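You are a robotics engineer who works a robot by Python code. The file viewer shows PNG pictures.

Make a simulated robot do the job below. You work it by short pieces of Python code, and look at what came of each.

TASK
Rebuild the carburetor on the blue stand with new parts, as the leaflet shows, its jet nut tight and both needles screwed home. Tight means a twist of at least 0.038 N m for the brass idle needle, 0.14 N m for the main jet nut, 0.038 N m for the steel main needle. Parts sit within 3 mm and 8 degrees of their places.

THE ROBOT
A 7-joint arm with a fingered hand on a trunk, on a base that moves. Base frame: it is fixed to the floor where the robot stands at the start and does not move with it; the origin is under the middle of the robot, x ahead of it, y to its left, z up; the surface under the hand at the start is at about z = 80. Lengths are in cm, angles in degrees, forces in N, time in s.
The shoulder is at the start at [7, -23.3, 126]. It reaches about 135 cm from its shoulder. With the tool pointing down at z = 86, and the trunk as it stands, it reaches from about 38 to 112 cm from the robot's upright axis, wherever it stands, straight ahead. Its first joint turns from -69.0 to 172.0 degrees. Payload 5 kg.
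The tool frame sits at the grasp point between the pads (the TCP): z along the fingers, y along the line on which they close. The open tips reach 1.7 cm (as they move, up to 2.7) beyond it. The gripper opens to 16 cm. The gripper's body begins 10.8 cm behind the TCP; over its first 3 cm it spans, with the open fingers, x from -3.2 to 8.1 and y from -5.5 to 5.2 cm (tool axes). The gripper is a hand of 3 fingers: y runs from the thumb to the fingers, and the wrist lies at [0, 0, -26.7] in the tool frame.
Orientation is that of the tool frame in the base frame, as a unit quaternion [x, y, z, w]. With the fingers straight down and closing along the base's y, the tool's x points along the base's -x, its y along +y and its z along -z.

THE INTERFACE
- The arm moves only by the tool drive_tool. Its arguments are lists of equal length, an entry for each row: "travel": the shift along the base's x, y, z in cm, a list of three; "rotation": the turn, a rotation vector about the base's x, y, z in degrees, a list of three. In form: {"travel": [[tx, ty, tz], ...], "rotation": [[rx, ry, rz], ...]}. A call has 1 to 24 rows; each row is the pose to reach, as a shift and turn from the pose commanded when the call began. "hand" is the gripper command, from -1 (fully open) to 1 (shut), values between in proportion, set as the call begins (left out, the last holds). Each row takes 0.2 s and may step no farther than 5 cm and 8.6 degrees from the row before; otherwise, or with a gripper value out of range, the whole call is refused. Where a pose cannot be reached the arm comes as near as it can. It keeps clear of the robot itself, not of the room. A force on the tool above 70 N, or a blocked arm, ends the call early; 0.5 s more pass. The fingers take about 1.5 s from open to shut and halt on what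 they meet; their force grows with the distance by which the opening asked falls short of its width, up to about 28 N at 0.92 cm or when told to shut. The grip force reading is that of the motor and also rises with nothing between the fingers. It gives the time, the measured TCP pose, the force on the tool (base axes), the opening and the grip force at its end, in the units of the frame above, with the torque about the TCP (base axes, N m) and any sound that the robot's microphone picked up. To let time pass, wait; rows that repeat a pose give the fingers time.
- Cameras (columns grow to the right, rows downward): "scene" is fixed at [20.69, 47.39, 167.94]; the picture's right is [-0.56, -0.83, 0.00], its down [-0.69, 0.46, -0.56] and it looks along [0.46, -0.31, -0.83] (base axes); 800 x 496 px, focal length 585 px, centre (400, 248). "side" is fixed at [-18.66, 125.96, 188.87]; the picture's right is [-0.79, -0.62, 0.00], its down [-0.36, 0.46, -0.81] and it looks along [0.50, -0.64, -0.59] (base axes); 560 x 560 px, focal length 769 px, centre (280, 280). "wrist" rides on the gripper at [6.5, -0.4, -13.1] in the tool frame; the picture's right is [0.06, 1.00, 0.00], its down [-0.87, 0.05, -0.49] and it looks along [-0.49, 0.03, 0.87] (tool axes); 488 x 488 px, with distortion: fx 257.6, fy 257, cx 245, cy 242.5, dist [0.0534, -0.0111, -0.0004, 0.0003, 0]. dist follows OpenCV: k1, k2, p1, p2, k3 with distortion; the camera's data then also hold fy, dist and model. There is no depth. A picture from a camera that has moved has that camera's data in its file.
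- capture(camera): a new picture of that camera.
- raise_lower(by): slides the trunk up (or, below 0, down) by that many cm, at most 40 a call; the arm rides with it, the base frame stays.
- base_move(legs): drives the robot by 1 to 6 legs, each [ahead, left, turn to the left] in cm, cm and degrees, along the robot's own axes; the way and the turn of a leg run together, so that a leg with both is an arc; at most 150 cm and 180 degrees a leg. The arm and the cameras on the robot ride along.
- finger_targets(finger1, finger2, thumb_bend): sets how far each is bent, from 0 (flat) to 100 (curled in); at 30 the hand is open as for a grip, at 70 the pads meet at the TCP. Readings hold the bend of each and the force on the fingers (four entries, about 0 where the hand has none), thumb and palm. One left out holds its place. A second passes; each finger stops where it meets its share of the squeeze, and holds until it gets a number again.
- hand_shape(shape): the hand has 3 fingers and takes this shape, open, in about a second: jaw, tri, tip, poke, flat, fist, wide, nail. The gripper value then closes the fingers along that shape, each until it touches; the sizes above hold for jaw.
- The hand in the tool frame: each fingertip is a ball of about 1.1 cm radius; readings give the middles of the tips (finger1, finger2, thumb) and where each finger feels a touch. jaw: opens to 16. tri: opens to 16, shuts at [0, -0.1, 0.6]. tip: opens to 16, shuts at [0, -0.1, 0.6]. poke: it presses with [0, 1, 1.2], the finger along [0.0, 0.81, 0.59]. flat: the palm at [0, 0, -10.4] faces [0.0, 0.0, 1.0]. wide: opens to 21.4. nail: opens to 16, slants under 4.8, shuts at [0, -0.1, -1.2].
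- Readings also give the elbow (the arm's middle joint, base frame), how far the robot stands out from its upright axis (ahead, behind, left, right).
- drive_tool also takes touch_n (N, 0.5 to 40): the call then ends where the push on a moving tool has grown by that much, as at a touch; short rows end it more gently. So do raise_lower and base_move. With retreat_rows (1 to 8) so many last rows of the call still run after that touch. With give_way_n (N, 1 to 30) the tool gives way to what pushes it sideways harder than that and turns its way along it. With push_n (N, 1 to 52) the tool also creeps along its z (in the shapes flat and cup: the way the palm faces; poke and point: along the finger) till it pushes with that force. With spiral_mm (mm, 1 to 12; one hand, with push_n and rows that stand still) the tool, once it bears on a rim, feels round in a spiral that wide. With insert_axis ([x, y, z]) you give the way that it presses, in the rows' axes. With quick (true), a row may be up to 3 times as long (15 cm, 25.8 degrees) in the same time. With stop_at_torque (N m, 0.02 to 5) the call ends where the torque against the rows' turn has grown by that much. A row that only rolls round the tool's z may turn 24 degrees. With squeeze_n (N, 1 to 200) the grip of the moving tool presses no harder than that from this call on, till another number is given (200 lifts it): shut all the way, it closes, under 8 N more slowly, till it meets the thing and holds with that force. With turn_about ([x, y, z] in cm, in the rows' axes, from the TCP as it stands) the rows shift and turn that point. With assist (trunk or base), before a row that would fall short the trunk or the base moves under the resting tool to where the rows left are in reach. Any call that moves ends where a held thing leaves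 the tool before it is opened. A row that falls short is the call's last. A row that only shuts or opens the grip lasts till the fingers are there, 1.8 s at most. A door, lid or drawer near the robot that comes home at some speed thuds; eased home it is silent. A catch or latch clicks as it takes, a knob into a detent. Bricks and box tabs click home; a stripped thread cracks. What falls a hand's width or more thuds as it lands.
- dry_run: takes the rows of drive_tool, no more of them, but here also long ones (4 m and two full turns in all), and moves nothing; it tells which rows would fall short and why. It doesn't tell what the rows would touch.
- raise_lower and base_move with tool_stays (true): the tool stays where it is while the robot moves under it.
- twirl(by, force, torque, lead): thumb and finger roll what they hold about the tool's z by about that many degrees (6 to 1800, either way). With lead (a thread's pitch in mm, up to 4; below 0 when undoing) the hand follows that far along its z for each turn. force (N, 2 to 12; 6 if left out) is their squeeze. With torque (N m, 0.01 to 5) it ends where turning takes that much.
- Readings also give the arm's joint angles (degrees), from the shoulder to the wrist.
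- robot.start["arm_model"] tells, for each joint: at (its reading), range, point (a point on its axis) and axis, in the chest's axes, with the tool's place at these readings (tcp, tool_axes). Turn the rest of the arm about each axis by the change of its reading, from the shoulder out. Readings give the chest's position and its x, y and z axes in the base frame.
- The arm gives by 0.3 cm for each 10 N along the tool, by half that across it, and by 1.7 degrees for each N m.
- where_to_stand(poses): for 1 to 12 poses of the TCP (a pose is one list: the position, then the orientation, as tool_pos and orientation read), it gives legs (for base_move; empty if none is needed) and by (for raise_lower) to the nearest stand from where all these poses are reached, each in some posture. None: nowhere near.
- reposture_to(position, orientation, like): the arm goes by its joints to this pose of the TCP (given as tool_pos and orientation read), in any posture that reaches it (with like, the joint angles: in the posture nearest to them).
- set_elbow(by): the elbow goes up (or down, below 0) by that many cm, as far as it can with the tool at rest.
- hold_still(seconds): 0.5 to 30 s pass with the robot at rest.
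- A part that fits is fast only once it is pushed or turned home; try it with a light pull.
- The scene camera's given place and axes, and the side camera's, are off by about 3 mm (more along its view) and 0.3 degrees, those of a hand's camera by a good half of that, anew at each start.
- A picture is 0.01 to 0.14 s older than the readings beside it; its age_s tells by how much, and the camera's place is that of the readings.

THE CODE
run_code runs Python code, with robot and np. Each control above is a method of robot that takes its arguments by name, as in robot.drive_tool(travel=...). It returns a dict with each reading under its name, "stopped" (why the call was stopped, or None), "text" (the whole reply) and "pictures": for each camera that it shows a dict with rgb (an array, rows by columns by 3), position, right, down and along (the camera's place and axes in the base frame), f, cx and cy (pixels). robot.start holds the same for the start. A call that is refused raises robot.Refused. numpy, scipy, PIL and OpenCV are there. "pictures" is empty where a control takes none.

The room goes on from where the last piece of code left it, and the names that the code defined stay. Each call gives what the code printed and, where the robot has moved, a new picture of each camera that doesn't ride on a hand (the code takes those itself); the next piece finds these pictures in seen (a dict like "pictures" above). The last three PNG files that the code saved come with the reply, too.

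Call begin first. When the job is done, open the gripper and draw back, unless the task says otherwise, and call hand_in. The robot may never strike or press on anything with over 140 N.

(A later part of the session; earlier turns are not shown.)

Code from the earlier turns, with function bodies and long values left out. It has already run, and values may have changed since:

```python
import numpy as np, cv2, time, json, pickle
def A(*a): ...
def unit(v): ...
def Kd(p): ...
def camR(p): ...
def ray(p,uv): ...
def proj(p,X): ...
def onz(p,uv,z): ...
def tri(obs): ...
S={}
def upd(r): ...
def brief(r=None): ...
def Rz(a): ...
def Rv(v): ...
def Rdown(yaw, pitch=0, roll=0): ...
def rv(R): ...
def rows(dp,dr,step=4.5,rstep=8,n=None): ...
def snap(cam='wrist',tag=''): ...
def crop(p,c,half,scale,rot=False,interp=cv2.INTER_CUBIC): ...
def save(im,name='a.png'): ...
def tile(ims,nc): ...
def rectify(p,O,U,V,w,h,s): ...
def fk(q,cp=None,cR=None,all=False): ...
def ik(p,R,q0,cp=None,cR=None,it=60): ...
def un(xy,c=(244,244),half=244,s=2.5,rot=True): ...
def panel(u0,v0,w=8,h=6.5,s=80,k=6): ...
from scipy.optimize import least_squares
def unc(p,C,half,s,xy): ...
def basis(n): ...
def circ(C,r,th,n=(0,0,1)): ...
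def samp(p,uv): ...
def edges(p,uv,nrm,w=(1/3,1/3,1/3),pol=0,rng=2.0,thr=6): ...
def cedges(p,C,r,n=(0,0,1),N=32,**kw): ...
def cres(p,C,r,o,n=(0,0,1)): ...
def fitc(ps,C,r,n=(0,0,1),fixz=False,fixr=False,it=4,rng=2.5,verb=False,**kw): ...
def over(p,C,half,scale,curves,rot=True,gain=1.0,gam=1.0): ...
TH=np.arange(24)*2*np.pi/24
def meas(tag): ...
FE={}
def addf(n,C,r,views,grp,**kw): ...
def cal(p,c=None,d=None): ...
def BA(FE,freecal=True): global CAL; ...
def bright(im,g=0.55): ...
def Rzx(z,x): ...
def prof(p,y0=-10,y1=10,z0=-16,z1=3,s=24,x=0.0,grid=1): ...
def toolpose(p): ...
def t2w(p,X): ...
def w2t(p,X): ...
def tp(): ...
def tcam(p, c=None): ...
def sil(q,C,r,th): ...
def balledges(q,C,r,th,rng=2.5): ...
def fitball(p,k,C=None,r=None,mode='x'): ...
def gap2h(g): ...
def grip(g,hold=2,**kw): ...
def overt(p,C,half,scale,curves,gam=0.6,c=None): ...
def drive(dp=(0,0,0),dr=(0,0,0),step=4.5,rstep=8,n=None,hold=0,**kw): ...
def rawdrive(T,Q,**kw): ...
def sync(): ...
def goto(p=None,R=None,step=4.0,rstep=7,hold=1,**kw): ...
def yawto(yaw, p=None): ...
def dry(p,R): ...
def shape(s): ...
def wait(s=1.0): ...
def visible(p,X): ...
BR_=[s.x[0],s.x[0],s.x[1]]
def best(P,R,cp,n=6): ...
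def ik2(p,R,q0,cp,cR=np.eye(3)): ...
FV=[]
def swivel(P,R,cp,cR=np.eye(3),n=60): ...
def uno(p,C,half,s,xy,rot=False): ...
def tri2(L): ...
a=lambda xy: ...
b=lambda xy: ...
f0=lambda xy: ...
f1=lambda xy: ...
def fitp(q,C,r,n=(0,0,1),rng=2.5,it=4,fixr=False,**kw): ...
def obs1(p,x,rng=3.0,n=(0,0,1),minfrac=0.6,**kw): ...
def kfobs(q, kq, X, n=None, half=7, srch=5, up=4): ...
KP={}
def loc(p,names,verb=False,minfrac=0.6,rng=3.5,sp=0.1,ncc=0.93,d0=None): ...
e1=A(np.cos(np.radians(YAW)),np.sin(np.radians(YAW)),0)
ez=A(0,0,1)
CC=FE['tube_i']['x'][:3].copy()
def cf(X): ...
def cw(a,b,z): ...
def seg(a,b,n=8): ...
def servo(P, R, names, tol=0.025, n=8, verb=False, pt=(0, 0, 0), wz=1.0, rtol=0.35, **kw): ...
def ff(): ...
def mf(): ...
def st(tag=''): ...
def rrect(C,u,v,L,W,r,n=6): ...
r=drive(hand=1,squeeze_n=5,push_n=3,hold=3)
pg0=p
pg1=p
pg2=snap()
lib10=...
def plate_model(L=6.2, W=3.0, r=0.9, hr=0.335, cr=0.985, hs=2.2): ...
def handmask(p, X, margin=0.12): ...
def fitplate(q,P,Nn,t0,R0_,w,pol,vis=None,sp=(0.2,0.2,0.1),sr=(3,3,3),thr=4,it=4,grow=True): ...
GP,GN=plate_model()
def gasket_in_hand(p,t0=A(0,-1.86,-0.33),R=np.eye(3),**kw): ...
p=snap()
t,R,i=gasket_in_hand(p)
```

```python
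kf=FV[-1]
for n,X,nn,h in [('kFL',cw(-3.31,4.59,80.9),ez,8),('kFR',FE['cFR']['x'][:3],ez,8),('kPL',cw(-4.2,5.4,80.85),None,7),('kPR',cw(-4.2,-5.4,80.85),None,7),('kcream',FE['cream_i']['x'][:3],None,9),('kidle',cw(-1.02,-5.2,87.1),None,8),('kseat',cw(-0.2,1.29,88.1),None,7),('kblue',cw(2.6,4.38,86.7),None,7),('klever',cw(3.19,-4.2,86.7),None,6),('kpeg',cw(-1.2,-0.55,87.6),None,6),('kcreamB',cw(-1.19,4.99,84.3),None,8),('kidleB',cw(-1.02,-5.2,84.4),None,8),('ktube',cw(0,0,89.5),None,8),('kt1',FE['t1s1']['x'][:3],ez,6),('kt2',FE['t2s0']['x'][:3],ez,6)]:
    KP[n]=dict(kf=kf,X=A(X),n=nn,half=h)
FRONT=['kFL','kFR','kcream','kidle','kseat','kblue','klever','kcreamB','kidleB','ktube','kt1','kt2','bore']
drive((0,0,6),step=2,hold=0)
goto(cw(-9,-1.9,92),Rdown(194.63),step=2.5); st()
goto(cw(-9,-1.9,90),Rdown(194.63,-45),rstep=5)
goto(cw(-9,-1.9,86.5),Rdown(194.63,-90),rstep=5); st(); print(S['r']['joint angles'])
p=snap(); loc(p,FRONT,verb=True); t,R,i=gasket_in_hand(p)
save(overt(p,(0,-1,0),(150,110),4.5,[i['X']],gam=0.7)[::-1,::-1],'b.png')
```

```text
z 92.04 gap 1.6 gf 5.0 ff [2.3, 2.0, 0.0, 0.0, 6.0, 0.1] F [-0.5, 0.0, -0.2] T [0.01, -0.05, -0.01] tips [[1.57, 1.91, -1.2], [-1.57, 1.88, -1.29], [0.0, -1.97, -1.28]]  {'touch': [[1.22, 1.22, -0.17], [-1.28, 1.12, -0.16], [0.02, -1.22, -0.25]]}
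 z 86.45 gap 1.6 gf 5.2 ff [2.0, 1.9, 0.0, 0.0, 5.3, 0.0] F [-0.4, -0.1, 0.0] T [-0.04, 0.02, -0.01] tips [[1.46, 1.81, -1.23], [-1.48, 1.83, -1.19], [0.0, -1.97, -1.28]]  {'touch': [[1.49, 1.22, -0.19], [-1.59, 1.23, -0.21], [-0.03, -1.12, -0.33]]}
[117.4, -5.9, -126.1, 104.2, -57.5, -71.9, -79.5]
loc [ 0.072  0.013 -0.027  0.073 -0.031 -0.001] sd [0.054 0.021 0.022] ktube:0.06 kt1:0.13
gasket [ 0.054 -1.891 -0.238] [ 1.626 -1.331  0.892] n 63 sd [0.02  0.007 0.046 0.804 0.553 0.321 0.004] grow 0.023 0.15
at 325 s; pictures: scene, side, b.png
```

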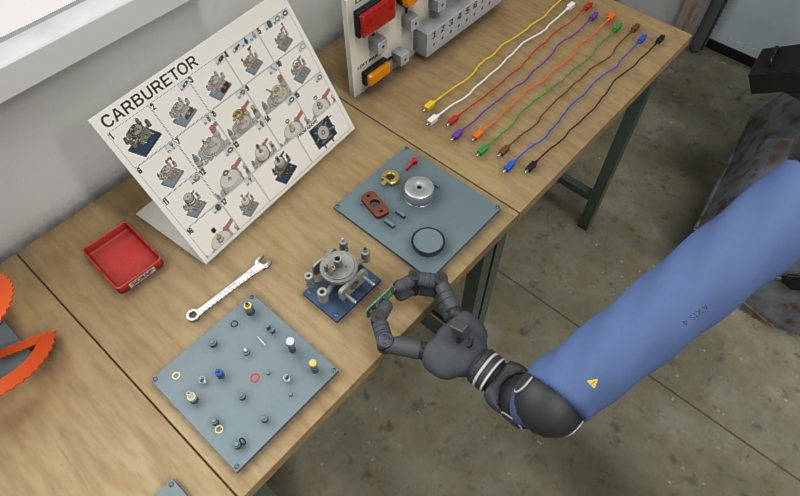

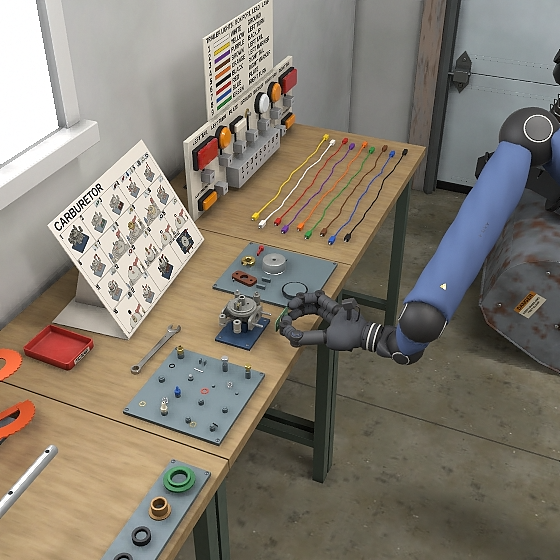

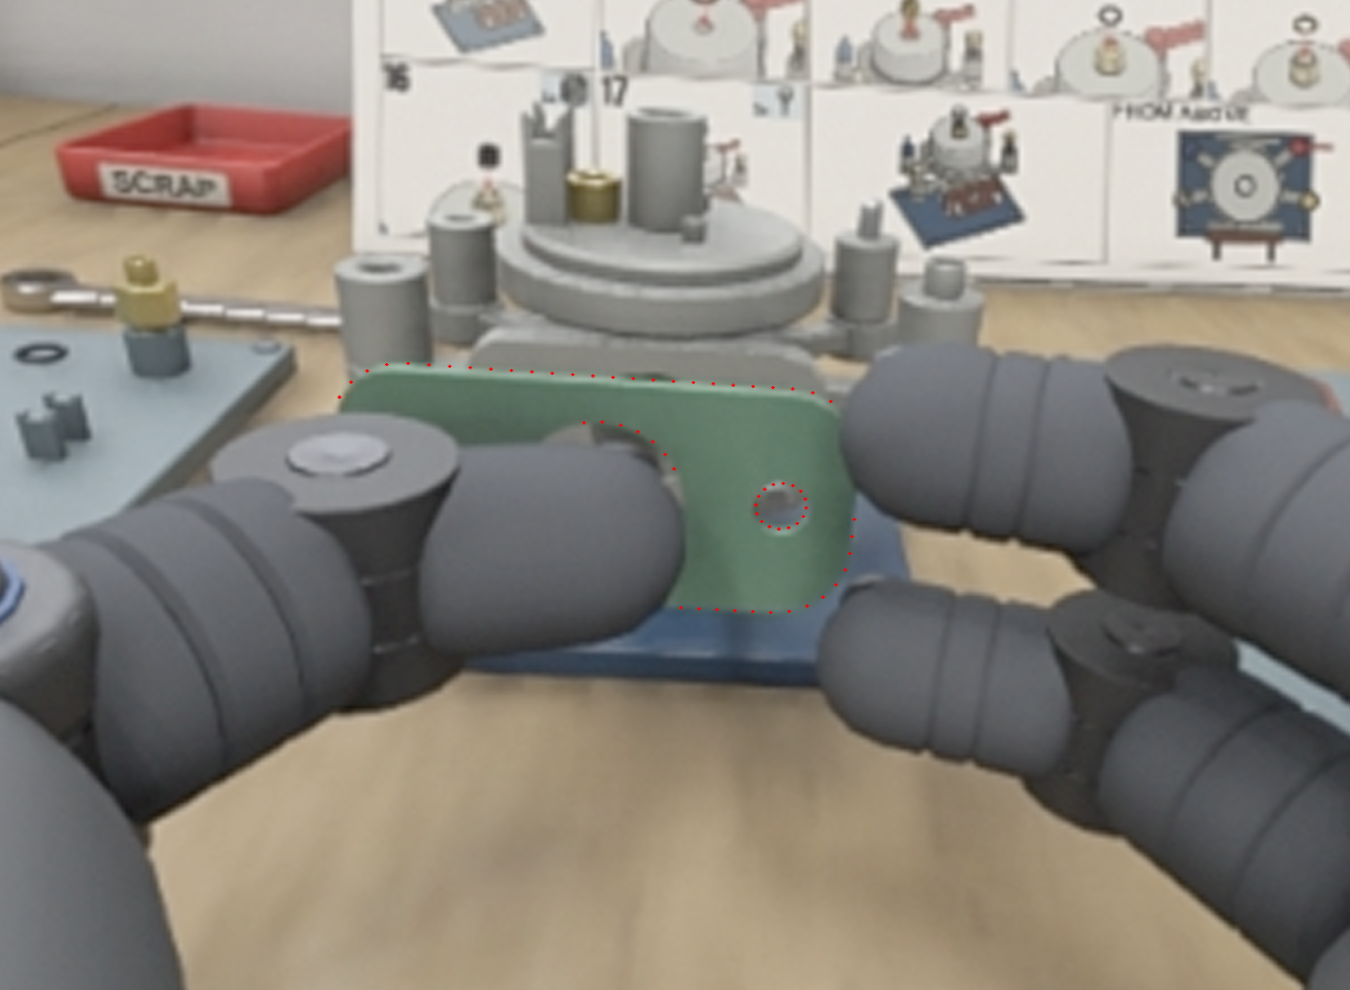

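```python
lib11 = r'''
def prim_pts(q,pr):
    # model edge points and a nearby point to give the tangent
    o=q['position']; X=[];T=[]
    for t in pr:
        if t[0]=='cyl':
            _,C,r,z0,z1=t; d=(o-A(C))[:2]; D=np.linalg.norm(d)
            if D<r*1.5: continue
            a0=np.arctan2(d[1],d[0]); da=np.arccos(r/D); L=abs(z1-z0)*D/np.linalg.norm(o-A(C[0],C[1],z0))
            for s in(1,-1):
                for z in np.linspace(z0,z1,max(2,int(L/0.12))): X.append(A(C[0]+r*np.cos(a0+s*da),C[1]+r*np.sin(a0+s*da),z)); T.append(ez)
        elif t[0] in('circ','near','far'):
            C,r=t[1],t[2]; n=t[3] if len(t)>3 else ez; m=int(np.clip(r*40,16,64)); th=np.arange(m)*2*np.pi/m
            P=circ(C,r,th,n); Q=circ(C,r,th+0.01,n)-P
            k=np.ones(m,bool) if t[0]=='circ' else ((P-A(C))@unit(np.r_[(o-A(C))[:2],0])>0.15*r if t[0]=='near' else (P-A(C))@unit(np.r_[(o-A(C))[:2],0])<-0.15*r)
            X+=list(P[k]); T+=[unit(v) for v in Q[k]]
        elif t[0]=='seg':
            a,b=A(t[1]),A(t[2]); m=max(2,int(np.linalg.norm(b-a)/0.25)); X+=list(seg(a,b,m)); T+=[unit(b-a)]*m
    return np.array(X),np.array(T)
def eloc(p,pr,hid=None,verb=False,sp=0.1,d0=None,rngs=(4,2.5,1.25,1.25),thr=8):
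    d=np.zeros(6) if d0 is None else A(d0); sg=A(sp,sp,sp*0.8,.06,.06,.06)
    for rg in rngs:
        p['d']=d; q=cal(p); X,T=prim_pts(q,pr); uv=proj(q,X); tg=proj(q,X+0.01*T)-uv
        nr=np.c_[tg[:,1],-tg[:,0]]; nr/=np.linalg.norm(nr,axis=1)[:,None]
        e,ok,b=edges(q,uv,nr,w=None,rng=rg,thr=thr); Xt=w2t(p,X); ok&=~handmask(p,Xt)&((X-q['position'])@q['along']>4)&(uv[:,1]<410)
        if hid is not None: ok&=~hid(p,Xt)
        if ok.sum()<12: print('eloc: few edges',ok.sum()); p['d']=np.zeros(6); return 0
        sc_=0.6 if rg>2 else 0.22
        def f(y):
            r=((proj(cal(p,None,y),X[ok])-e[ok])*nr[ok]).sum(1)/sc_
            return np.r_[np.sign(r)*np.sqrt(np.log1p(r*r)),y/sg]
        s=least_squares(f,d); d=s.x
    p['d']=d; r=((proj(cal(p),X[ok])-e[ok])*nr[ok]).sum(1); p['sd']=np.sqrt(np.diag(np.linalg.inv(s.jac.T@s.jac)))[:3]; p['eX']=X[ok][abs(r)<0.4]; p['eXbad']=X[ok][abs(r)>=0.4]
    if verb: print('eloc',d,'sd',p['sd'],'n',ok.sum(),'inl',(abs(r)<0.4).sum(),'med',np.median(abs(r)).round(2))
    return int((abs(r)<0.4).sum()//8)
def locx(p,names,**kw):
    if callable(names): return names(p)
    return loc(p,names,**kw)
def servo(P,R,names,tol=0.03,n=8,verb=False,pt=(0,0,0),wz=1.0,rtol=0.35,**kw):
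    P=A(P); e=er=None
    for i in range(n+1):
        p=snap(); m=locx(p,names,**kw); ptt=A(pt(p) if callable(pt) else pt)
        if m<2: print('servo: too few features',m); p['err']=None; return p
        t,Rt=toolpose(p); e=P-(t+Rt@ptt); er=rv(R@Rt.T)
        if verb: print(' servo',e,er,m)
        ee=e*A(1,1,wz) if np.isscalar(wz) else e-(1-wz[1])*A(wz[0])*(e@A(wz[0]))
        if np.linalg.norm(ee)<tol and np.linalg.norm(er)<rtol or i==n: break
        if np.linalg.norm(er)<rtol*0.7: er=np.zeros(3)
        dp=(e if np.linalg.norm(e-ee)>tol else ee)-(Rv(er)@Rt@ptt-Rt@ptt)
        drive(dp*(1 if np.linalg.norm(dp)>0.15 else 0.7),er,hold=1)
    p['err']=e; p['rerr']=er
    print('servo end',e,er,'it',i,'n',m)
    return p
def fitplate(q,P,Nn,t0,R0_,w,pol,vis=None,sp=(0.2,0.2,0.1),sr=(3,3,3),thr=4,it=4,thick=0.0):
    # t0,R0_: pose of the face that looks at the camera; the plate goes on along +z by thick
    x=np.zeros(7); side=((q['position']-(P@R0_.T+t0))*(Nn@R0_.T)).sum(1)>0; P=P+np.outer(side,A(0,0,thick))
    def place(x): R=Rv(x[3:6])@R0_; return (P+Nn*x[6])@R.T+t0+x[:3],Nn@R.T
    for k in range(it):
        X,Nw=place(x); uv=proj(q,X); zz=(Rv(x[3:6])@R0_)[:,2]; tg=proj(q,X+0.01*np.cross(zz,Nw))-uv
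        nr=np.c_[tg[:,1],-tg[:,0]]; nr/=np.linalg.norm(nr,axis=1)[:,None]; nr*=np.sign(((proj(q,X+0.01*Nw)-uv)*nr).sum(1))[:,None]
        e,ok,b=edges(q,uv,nr,w=w,pol=pol,rng=3 if k<it-2 else 1.25,thr=thr)
        if vis is not None: ok&=vis(X)
        def f(y):
            d=((proj(q,place(y)[0][ok])-e[ok])*nr[ok]).sum(1)/0.25
            return np.r_[np.sign(d)*np.sqrt(np.log1p(d*d)),y[:3]/A(sp),y[3:6]/A(sr),y[6]/0.02]
        s=least_squares(f,x); x=s.x
    sd=np.sqrt(np.diag(np.linalg.inv(s.jac.T@s.jac)))
    return t0+x[:3],Rv(x[3:6])@R0_,dict(n=ok.sum(),sd=sd,x=x,X=place(x)[0][ok],med=np.median(abs(s.fun[:-7]))*0.25)
'''
open('lib11.py','w').write(lib11); exec(lib11)
IDL=cw(-1.018,-5.203,0); LEV=cw(3.18,-4.2,0); BLU=cw(2.607,4.382,0); CRM=cw(-1.19,4.99,0); SEAT=cw(0,1.291,0)
def Z(C,z): return A(C[0],C[1],z)
BODY=[('cyl',CRM,0.765,84.9,86.6),('cyl',BLU,0.666,85.2,86.6),('cyl',IDL,0.78,84.9,86.7),('cyl',LEV,0.672,85.2,86.6),('circ',Z(CRM,86.75),0.765),('circ',Z(BLU,86.75),0.666),('circ',Z(IDL,86.82),0.78),('circ',Z(LEV,86.73),0.672),('near',Z(CC,87.128),3.074)]
TOP=[('cyl',CC,0.695,87.8,89.4),('circ',Z(CC,89.505),0.695),('circ',Z(CC,89.49),0.474),('cyl',SEAT,0.5,87.6,88.25),('near',Z(CC,87.4),2.567)]
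NECK=[('cyl',IDL,0.36,86.95,87.45),('circ',Z(IDL,87.51),0.281)]
HOLES=[('circ',Z(CRM,86.73),0.392),('circ',Z(BLU,86.73),0.291)]
PLATE=[('seg',cw(-4.2,-5.3,80.85),cw(-4.2,5.3,80.85)),('seg',cw(-4.2,-5.3,80.25),cw(-4.2,5.3,80.25))]
def platehid(t,L=6.2,W=3.0):
    def h(p,X):
        o=tcam(p)['position']; Y=o+(X-o)*((t[2]-o[2])/(X[:,2]-o[2]))[:,None]; return (abs(Y[:,0]-t[0])<W/2+0.3)&(abs(Y[:,1]-t[1])<L/2+0.2)&(X[:,2]>t[2])
    return h
d0=kf['d'].copy(); eloc(kf,BODY+TOP+NECK+HOLES,verb=True); print(d0); kf['d']=d0
eloc(p,BODY+TOP+NECK+HOLES,hid=platehid(t),verb=True)
def gasket_in_hand(p,t0=A(0.04,-1.88,-0.36),R=np.eye(3),w=(-.5,1,-.5),pol=-1,**kw):
    t,R,i=fitplate(tcam(p),GP,GN,t0,R,w,pol,vis=lambda X:~handmask(p,X),thick=0.14,**kw); print('gasket',t,rv(R),'n',i['n'],'sd',i['sd'],'grow',i['x'][6].round(3),i['med'].round(2)); return t,R,i
for x in (pg0,pg2,p): 
    t,R,i=gasket_in_hand(x)
    t,R,i=gasket_in_hand(x,t,R,None,0)
save(over(p,cw(-4,0,86),(120,80),6,[p['eX'],p['eXbad'],t2w(p,i['X'])],gam=0.7,rot=False),'b.png')
```

```text
eloc [ 0.093  0.024  0.077 -0.077  0.018  0.007] sd [0.009 0.016 0.014] n 346 inl 244 med 0.25
[ 0.036  0.01   0.068  0.036 -0.007 -0.007]
eloc [ 0.165  0.044  0.008  0.007  0.052 -0.005] sd [0.013 0.019 0.018] n 328 inl 223 med 0.26
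gasket [ 0.083 -1.892 -0.511] [1.048 1.767 0.672] n 57 sd [0.013 0.008 0.027 0.948 0.504 0.41  0.004] grow -0.014 0.14
gasket [ 0.046 -1.888 -0.473] [0.363 1.475 0.143] n 55 sd [0.03  0.008 0.066 0.88  0.695 0.361 0.004] grow -0.03 0.12
gasket [ 0.067 -1.926 -0.347] [-1.593  0.894  0.404] n 61 sd [0.013 0.007 0.028 0.834 0.475 0.359 0.003] grow -0.01 0.12
gasket [ 0.019 -1.921 -0.357] [-0.094  1.049 -0.512] n 55 sd [0.015 0.008 0.031 0.825 0.524 0.36  0.004] grow -0.003 0.1
gasket [ 0.066 -1.892 -0.322] [ 1.454 -0.241  0.923] n 62 sd [0.016 0.007 0.036 0.801 0.498 0.328 0.003] grow 0.002 0.12
gasket [ 0.062 -1.871 -0.436] [1.777 2.011 1.018] n 58 sd [0.015 0.008 0.033 0.814 0.446 0.362 0.004] grow -0.031 0.11
at 325 s; pictures: b.png
```

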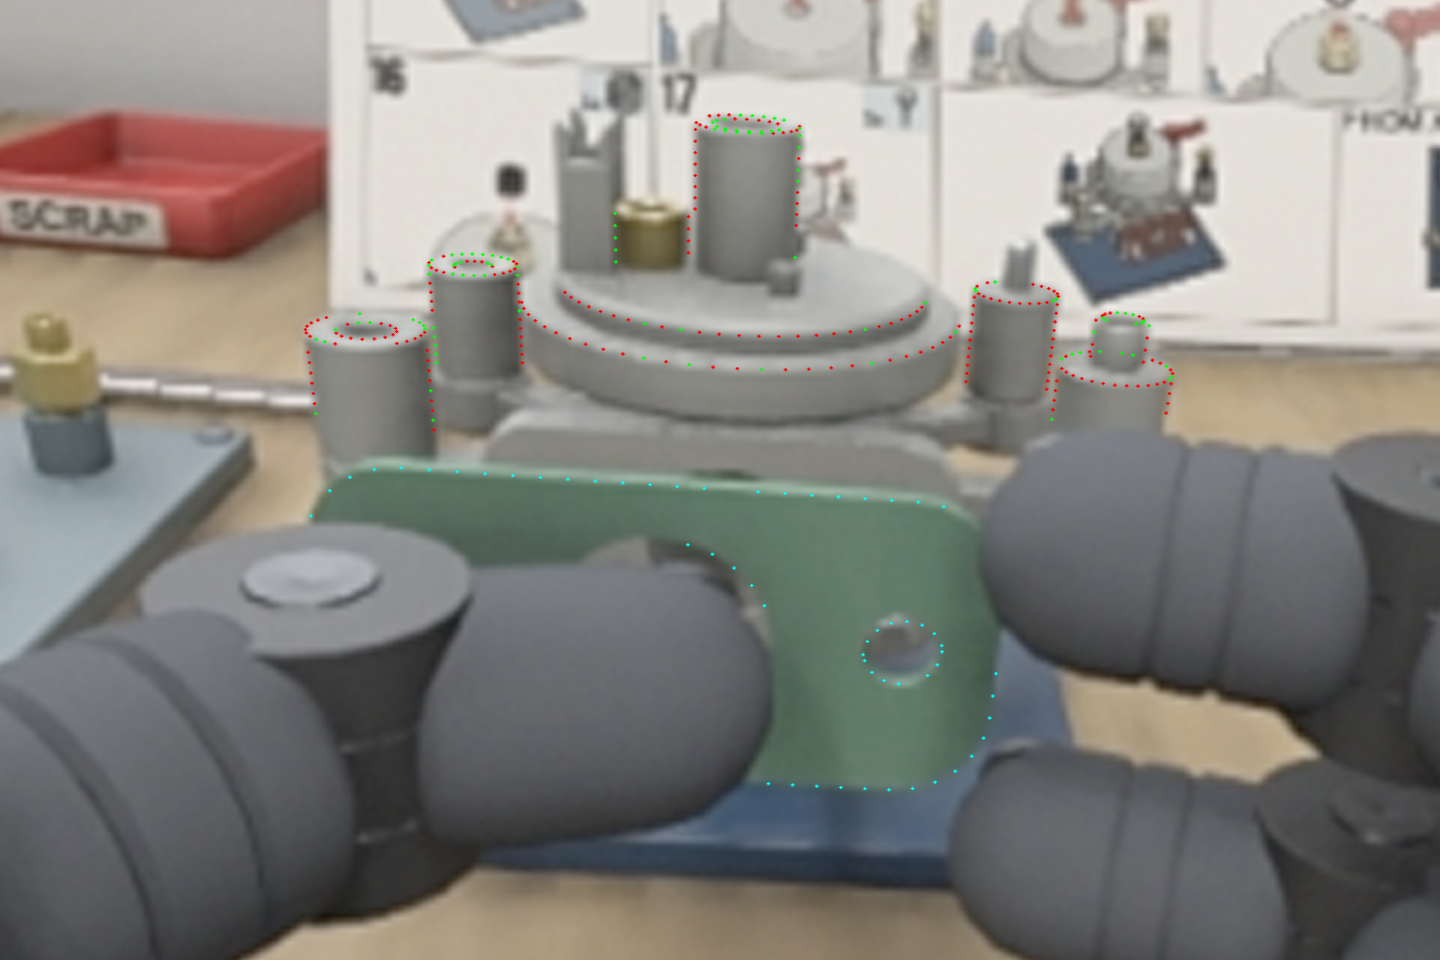

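```python
SR=cw(-5.85,-2.2,84.89); SL=cw(-5.85,2.2,84.89)
a=w2t(kf,np.array([SR,SL])); eloc(kf,BODY+TOP+NECK+HOLES); b=w2t(kf,np.array([SR,SL])); kf['d']=d0; print(b-a)
gt=A(0.055,-1.89,-0.36)
Rg=Rdown(194.63,-90)@Rv([0,0,-0.6])
LF=lambda p:eloc(p,BODY+TOP+NECK+HOLES,hid=platehid(gt))
goto(cw(-7,0,84.89)-Rg@gt,Rg,step=1.5)
p=servo(cw(-6.25,0,84.89),Rg,LF,pt=gt,verb=True,wz=(e1,0.3)); st()
t,R,i=gasket_in_hand(p)
def studs(): return np.r_[circ(SR,0.25,TH,e1),circ(SL,0.25,TH,e1)]
save(over(p,cw(-5.8,-0.5,85),(80,50),9,[studs(),t2w(p,i['X'])],gam=0.7,rot=False),'b.png')
print(w2t(p,np.array([SR,SL])),t+R@A(0,2.2,0),t+R@A(0,-2.2,0))
```

```text
[[-0.002 -0.011 -0.053]
 [ 0.006 -0.011 -0.052]]
 servo [0.806 0.039 0.005] [-0.029 -0.191  0.191] 26
 servo [ 0.071 -0.009  0.04 ] [0.229 0.124 0.268] 26
 servo [0.01  0.003 0.077] [ 0.156  0.098 -0.397] 27
 servo [-0.064  0.041 -0.011] [-0.121 -0.329  0.197] 25
 servo [-0.011 -0.013 -0.017] [-0.247  0.228  0.141] 26
 servo [ 0.004 -0.024  0.032] [ 0.063 -0.075 -0.306] 27
 servo [ 0.031  0.01  -0.04 ] [ 0.138 -0.215  0.134] 26
 servo [ 0.003 -0.001  0.045] [-0.107  0.219  0.168] 26
 servo [-0.016  0.024 -0.023] [-0.093  0.286  0.116] 27
servo end [-0.016  0.024 -0.023] [-0.093  0.286  0.116] it 8 n 27
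 z 84.85 gap 1.61 gf 4.6 ff [2.6, 1.6, 0.1, 0.0, 5.8, 0.0] F [0.4, -0.3, -0.5] T [0.01, -0.02, 0.01] tips [[1.47, 1.79, -1.19], [-1.48, 1.89, -1.16], [0.0, -1.97, -1.28]]  {'touch': [[1.51, 1.14, -0.16], [-1.46, 1.19, -0.17], [0.07, -1.13, -0.18]]}
gasket [ 0.074 -1.893 -0.384] [ 1.064 -0.593  0.392] n 60 sd [0.018 0.006 0.04  0.844 0.528 0.328 0.003] grow 0.002 0.14
[[ 0.008  0.282  0.035]
 [ 0.053 -4.118  0.026]] [ 0.058  0.306 -0.343] [ 0.089 -4.093 -0.424]
at 331 s; pictures: scene, side, b.png
```

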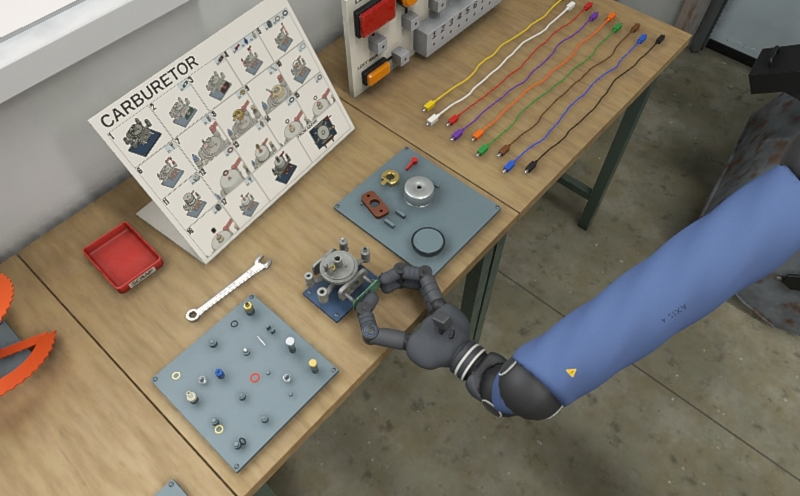

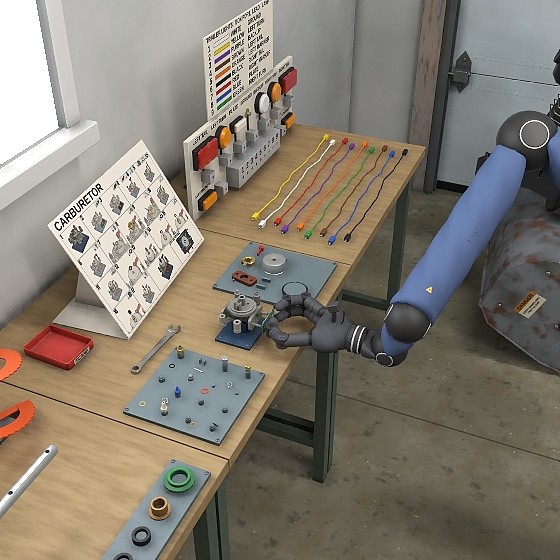

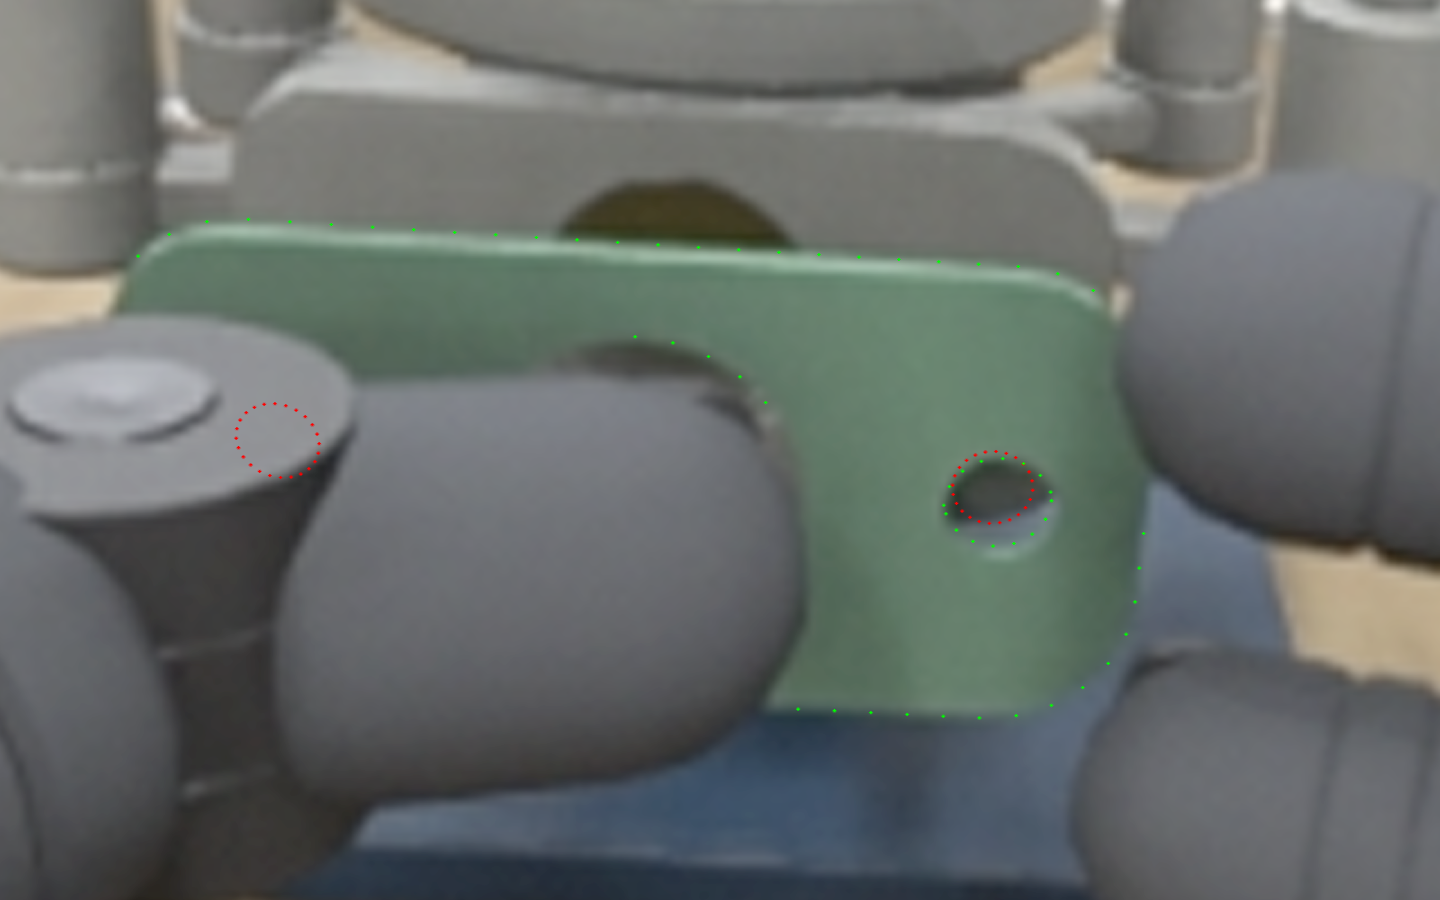

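```python
ims=[]
for k in range(5):
    tt,Rt=toolpose(p); e=cw(0,0,84.89)-(tt+Rt@gt); e-=e1*(e@e1)
    drive(e1*0.16+0.7*e,hold=2); p=snap(); LF(p); t,R,i=gasket_in_hand(p)
    s_=w2t(p,np.array([SR,SL])); print(s_.ravel(),ff(),mf(),S['r']['finger_gap'])
    ims.append(over(p,cw(-5.8,-0.5,85),(70,40),5,[studs()],gam=0.7,rot=False))
    if abs(rv(R)[0])>6 or abs(rv(R)[1])>6: break
save(tile(ims,2),'b.png')
```

```text
gasket [ 0.075 -1.889 -0.389] [ 0.86  -0.03   0.133] n 60 sd [0.02  0.007 0.046 1.003 0.573 0.393 0.003] grow 0.001 0.13
[ 0.038  0.338 -0.065  0.08  -4.062 -0.075] [2.6, 1.6, 0.0, 0.0, 5.8, 0.0] [0.03, 0.24, 0.02] 1.61
gasket [ 0.04  -1.898 -0.33 ] [ 1.737 -1.915  0.571] n 61 sd [0.017 0.008 0.037 0.934 0.564 0.363 0.004] grow 0.0 0.14
[ 0.099  0.329 -0.225  0.137 -4.071 -0.224] [2.4, 1.7, 0.1, 0.0, 5.9, 0.0] [-0.31, 0.15, 0.38] 1.62
gasket [ 0.073 -1.893 -0.396] [ 1.78  -0.25   0.354] n 60 sd [0.014 0.009 0.031 0.946 0.51  0.38  0.004] grow 0.007 0.14
[ 0.026  0.279 -0.427  0.057 -4.121 -0.425] [2.4, 1.8, 0.0, 0.0, 6.0, 0.1] [-0.02, 0.03, 0.03] 1.62
gasket [ 0.094 -1.88  -0.439] [2.105 0.584 0.632] n 56 sd [0.013 0.007 0.028 0.836 0.502 0.333 0.004] grow 0.009 0.14
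[ 0.039  0.345 -0.526  0.078 -4.055 -0.533] [2.4, 1.9, 0.0, 0.0, 6.0, 0.0] [0.36, -0.14, 0.0] 1.62
gasket [ 0.074 -1.899 -0.396] [ 2.474 -0.635  0.676] n 57 sd [0.016 0.008 0.035 0.92  0.542 0.367 0.004] grow 0.003 0.17
[ 0.048  0.316 -0.683  0.081 -4.084 -0.682] [2.5, 1.6, 0.0, 0.1, 5.9, 0.1] [-0.29, 0.02, 0.22] 1.62
at 335 s; pictures: scene, side, b.png
```

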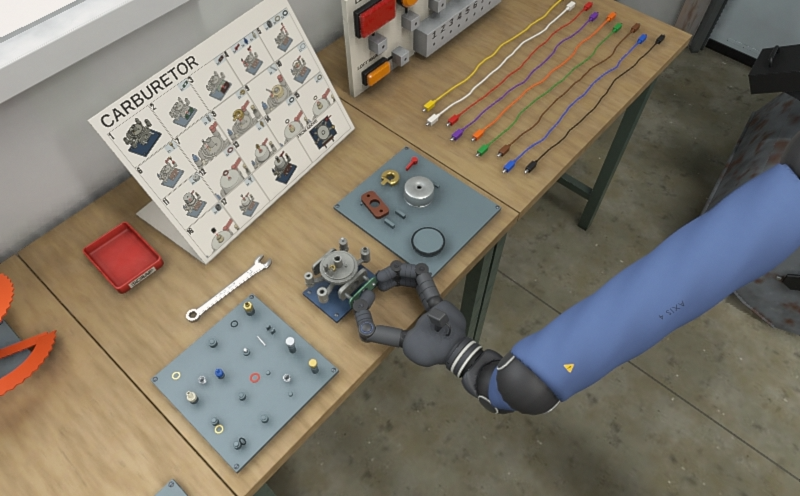

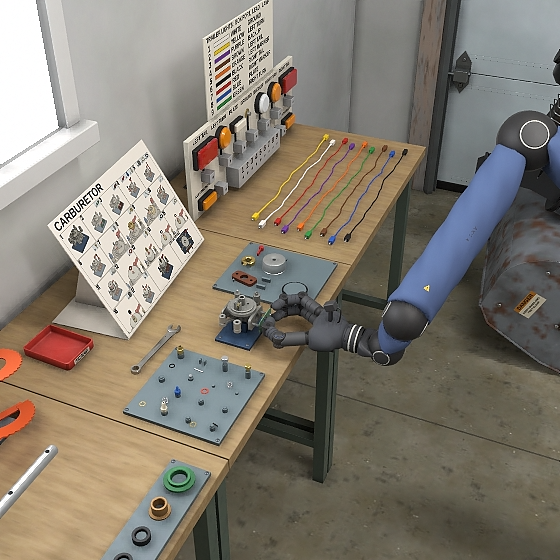

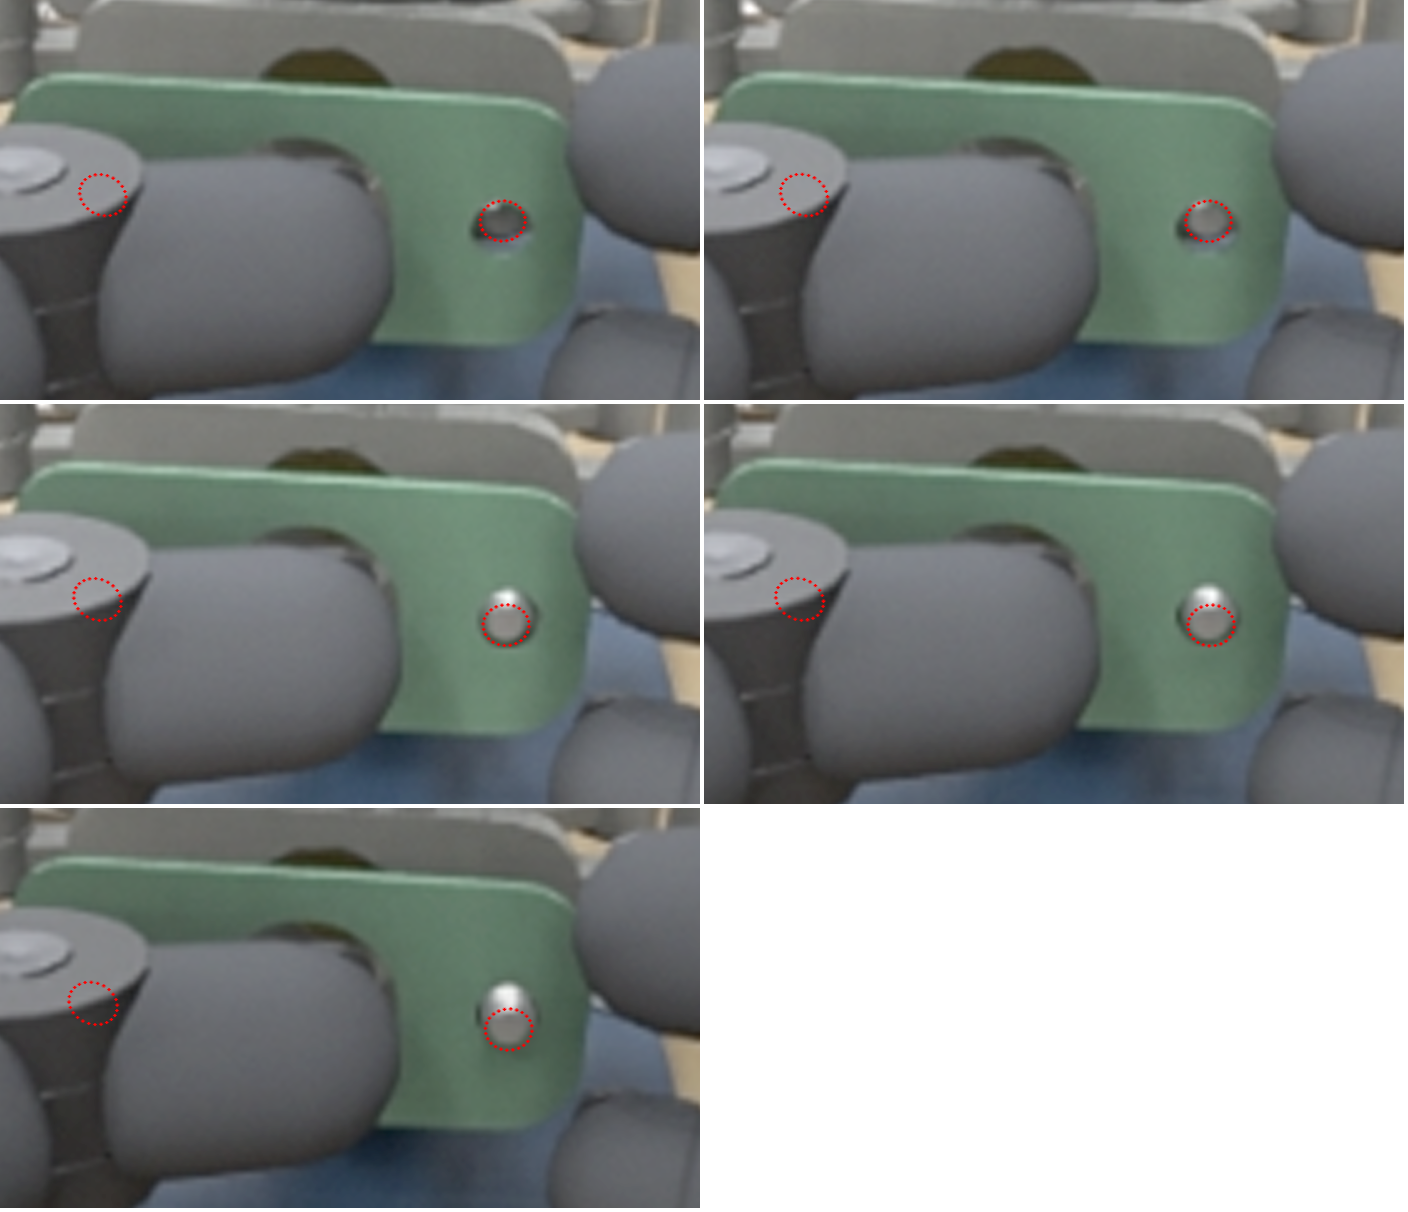

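```python
for k in range(6):
    tt,Rt=toolpose(p); e=cw(0,0,84.89)-(tt+Rt@gt); e-=e1*(e@e1)
    drive(e1*0.1+0.5*e,hold=3); p=snap(); LF(p); t,R,i=gasket_in_hand(p)
    s_=w2t(p,np.array([SR,SL])); print(s_.ravel(),ff(),mf(),S['r']['finger_gap'],S['r'].get('touch'))
    if A(mf())@e1<-0.9 or abs(rv(R)[0])>6: break
save(over(p,cw(-5.8,-0.5,85),(80,50),8,[studs()],gam=0.7,rot=False),'b.png')
save(crop(snap('scene'),(362,288),(40,30),14),'a.png')
```

```text
gasket [ 0.05  -1.885 -0.349] [ 1.353 -1.56   0.248] n 60 sd [0.016 0.006 0.035 0.904 0.526 0.346 0.004] grow -0.003 0.14
[ 0.026  0.264 -0.775  0.065 -4.136 -0.766] [2.6, 2.2, 0.0, 0.0, 7.6, 0.0] [-1.42, -0.6, -0.09] 1.62 [[1.36, 1.19, -0.2], [-1.39, 1.21, -0.21], [0.02, -1.65, -0.2]]
at 336 s; pictures: scene, side, b.png, a.png
```

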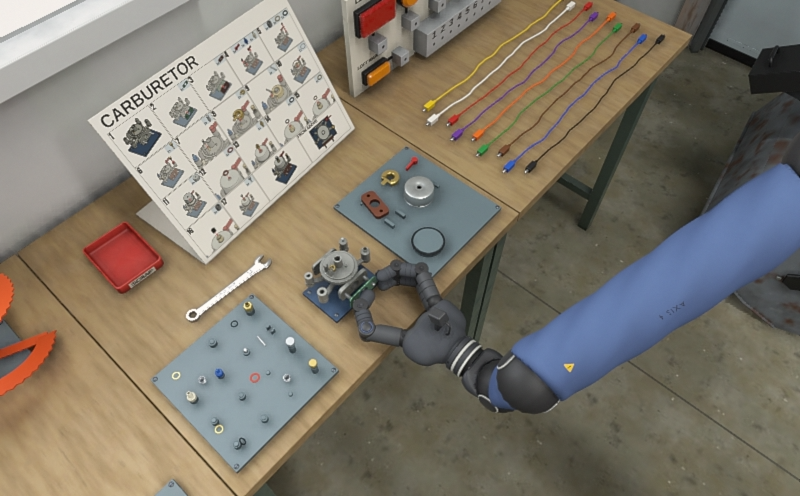

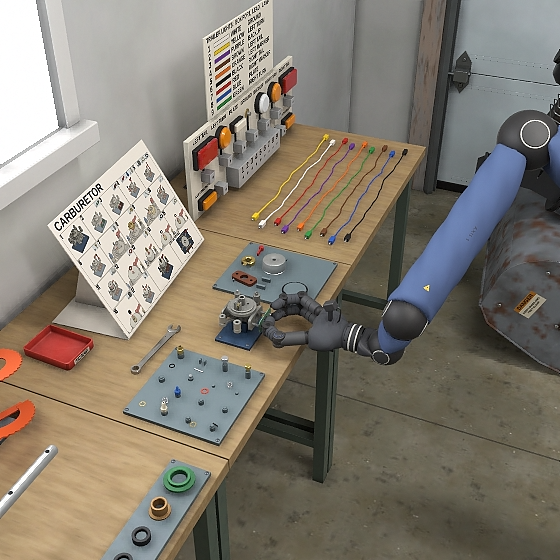

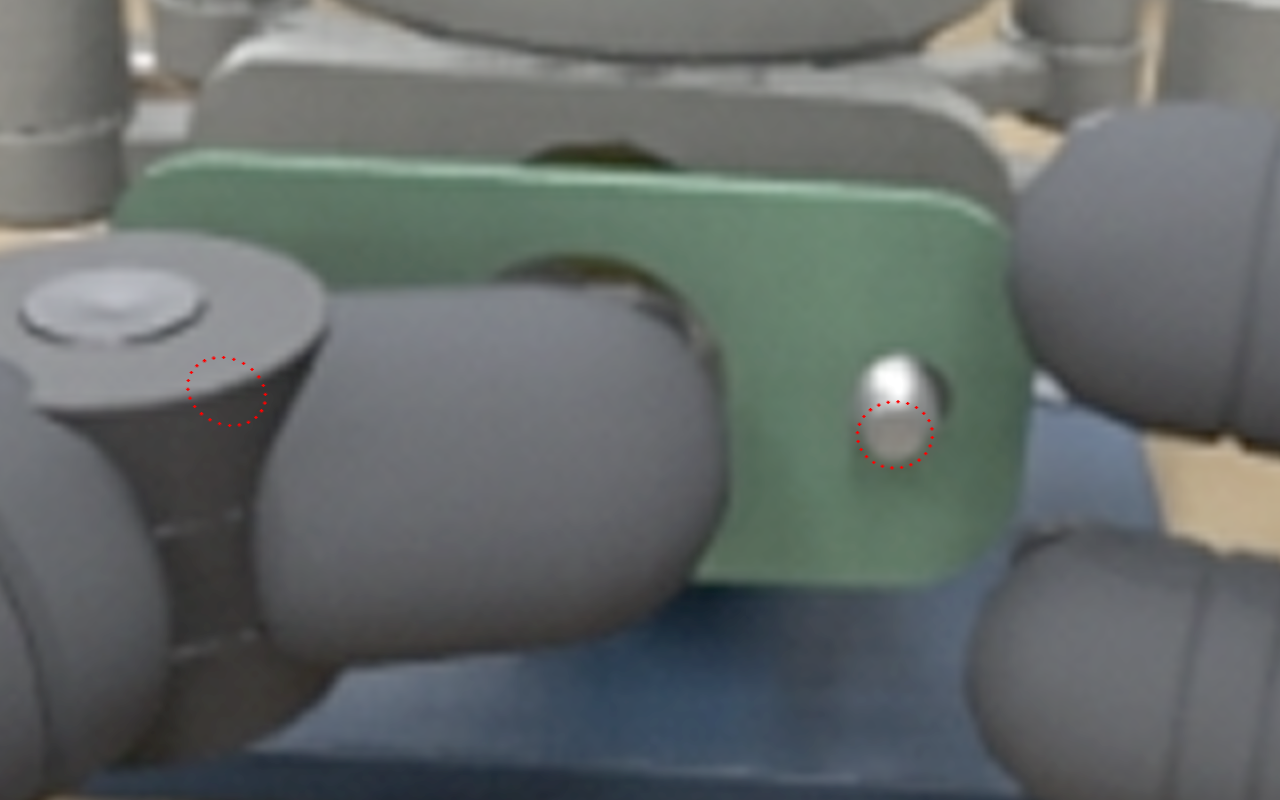

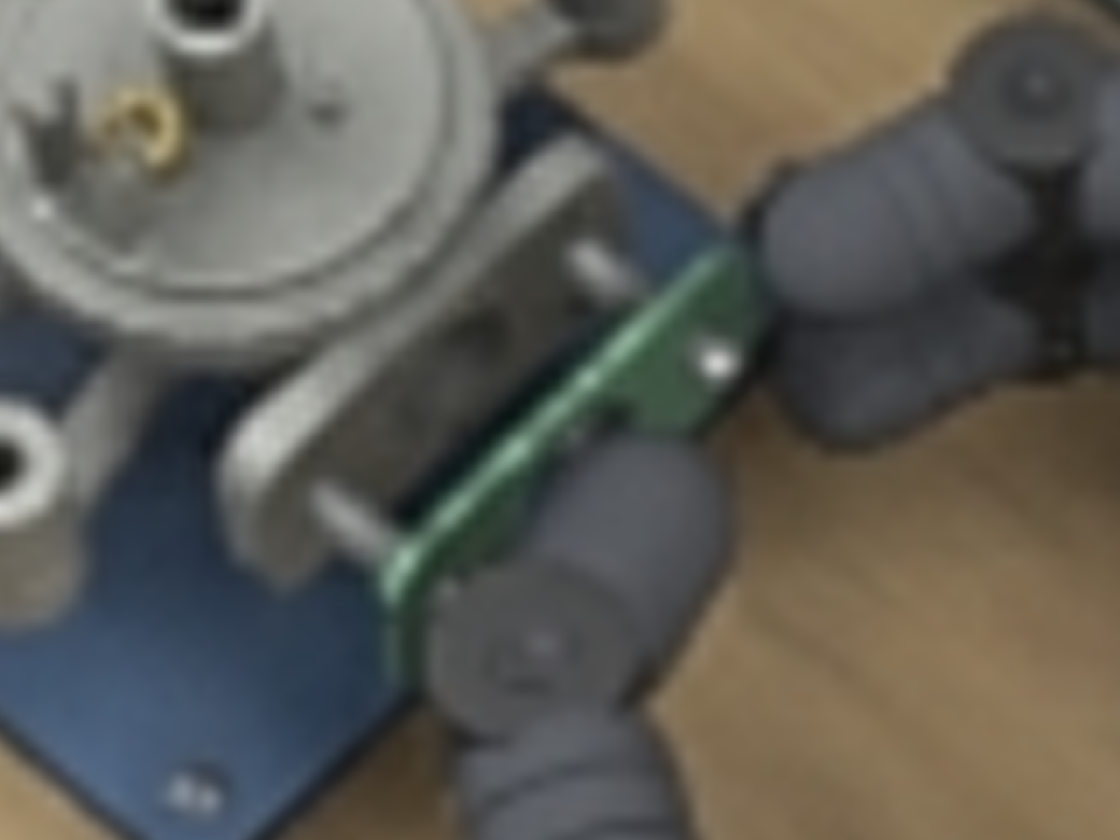

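```python
grip(2.05,hold=4); st(); p=snap(); LF(p); ims=[over(p,cw(-5.8,-0.5,85),(70,40),5,[studs()],gam=0.7,rot=False)]
for d in (0.25,0.5,1.5):
    drive(-e1*d,n=2,hold=2); st(); p=snap(); LF(p); ims.append(over(p,cw(-5.8,-0.5,85),(70,40),5,[studs()],gam=0.7,rot=False))
save(tile(ims,2),'b.png')
save(crop(snap('scene'),(362,288),(40,30),14),'a.png')
```

```text
z 84.96 gap 2.04 gf 0.1 ff [0.0, 0.1, 0.0, 0.1, 1.8, 0.1] F [-1.04, -0.76, 0.11] T [0.0, 0.03, 0.04] tips [[1.53, 1.96, -1.23], [-1.49, 2.07, -1.22], [0.04, -2.15, -1.37]]  {'touch': [None, None, [0.0, -3.99, -0.54]]}
 z 84.81 gap 2.0 gf 0.1 ff [0.1, 0.0, 0.0, 0.0, 0.0, 0.0] F [0.26, 0.27, -0.09] T [0.02, 0.0, -0.04] tips [[1.53, 1.96, -1.23], [-1.49, 2.07, -1.22], [0.07, -2.21, -1.29]]  
 z 84.93 gap 1.99 gf 0.0 ff [0.0, 0.1, 0.0, 0.0, 0.1, 0.0] F [-0.07, -0.18, 0.09] T [0.02, 0.0, 0.05] tips [[1.53, 1.96, -1.23], [-1.49, 2.07, -1.22], [0.07, -2.21, -1.29]]  
 z 84.93 gap 1.99 gf 0.0 ff [0.1, 0.1, 0.0, 0.0, 0.0, 0.1] F [-0.1, 0.24, 0.12] T [-0.01, 0.0, 0.01] tips [[1.53, 1.96, -1.23], [-1.49, 2.07, -1.22], [0.07, -2.21, -1.29]]
at 341 s; pictures: scene, side, b.png, a.png
```

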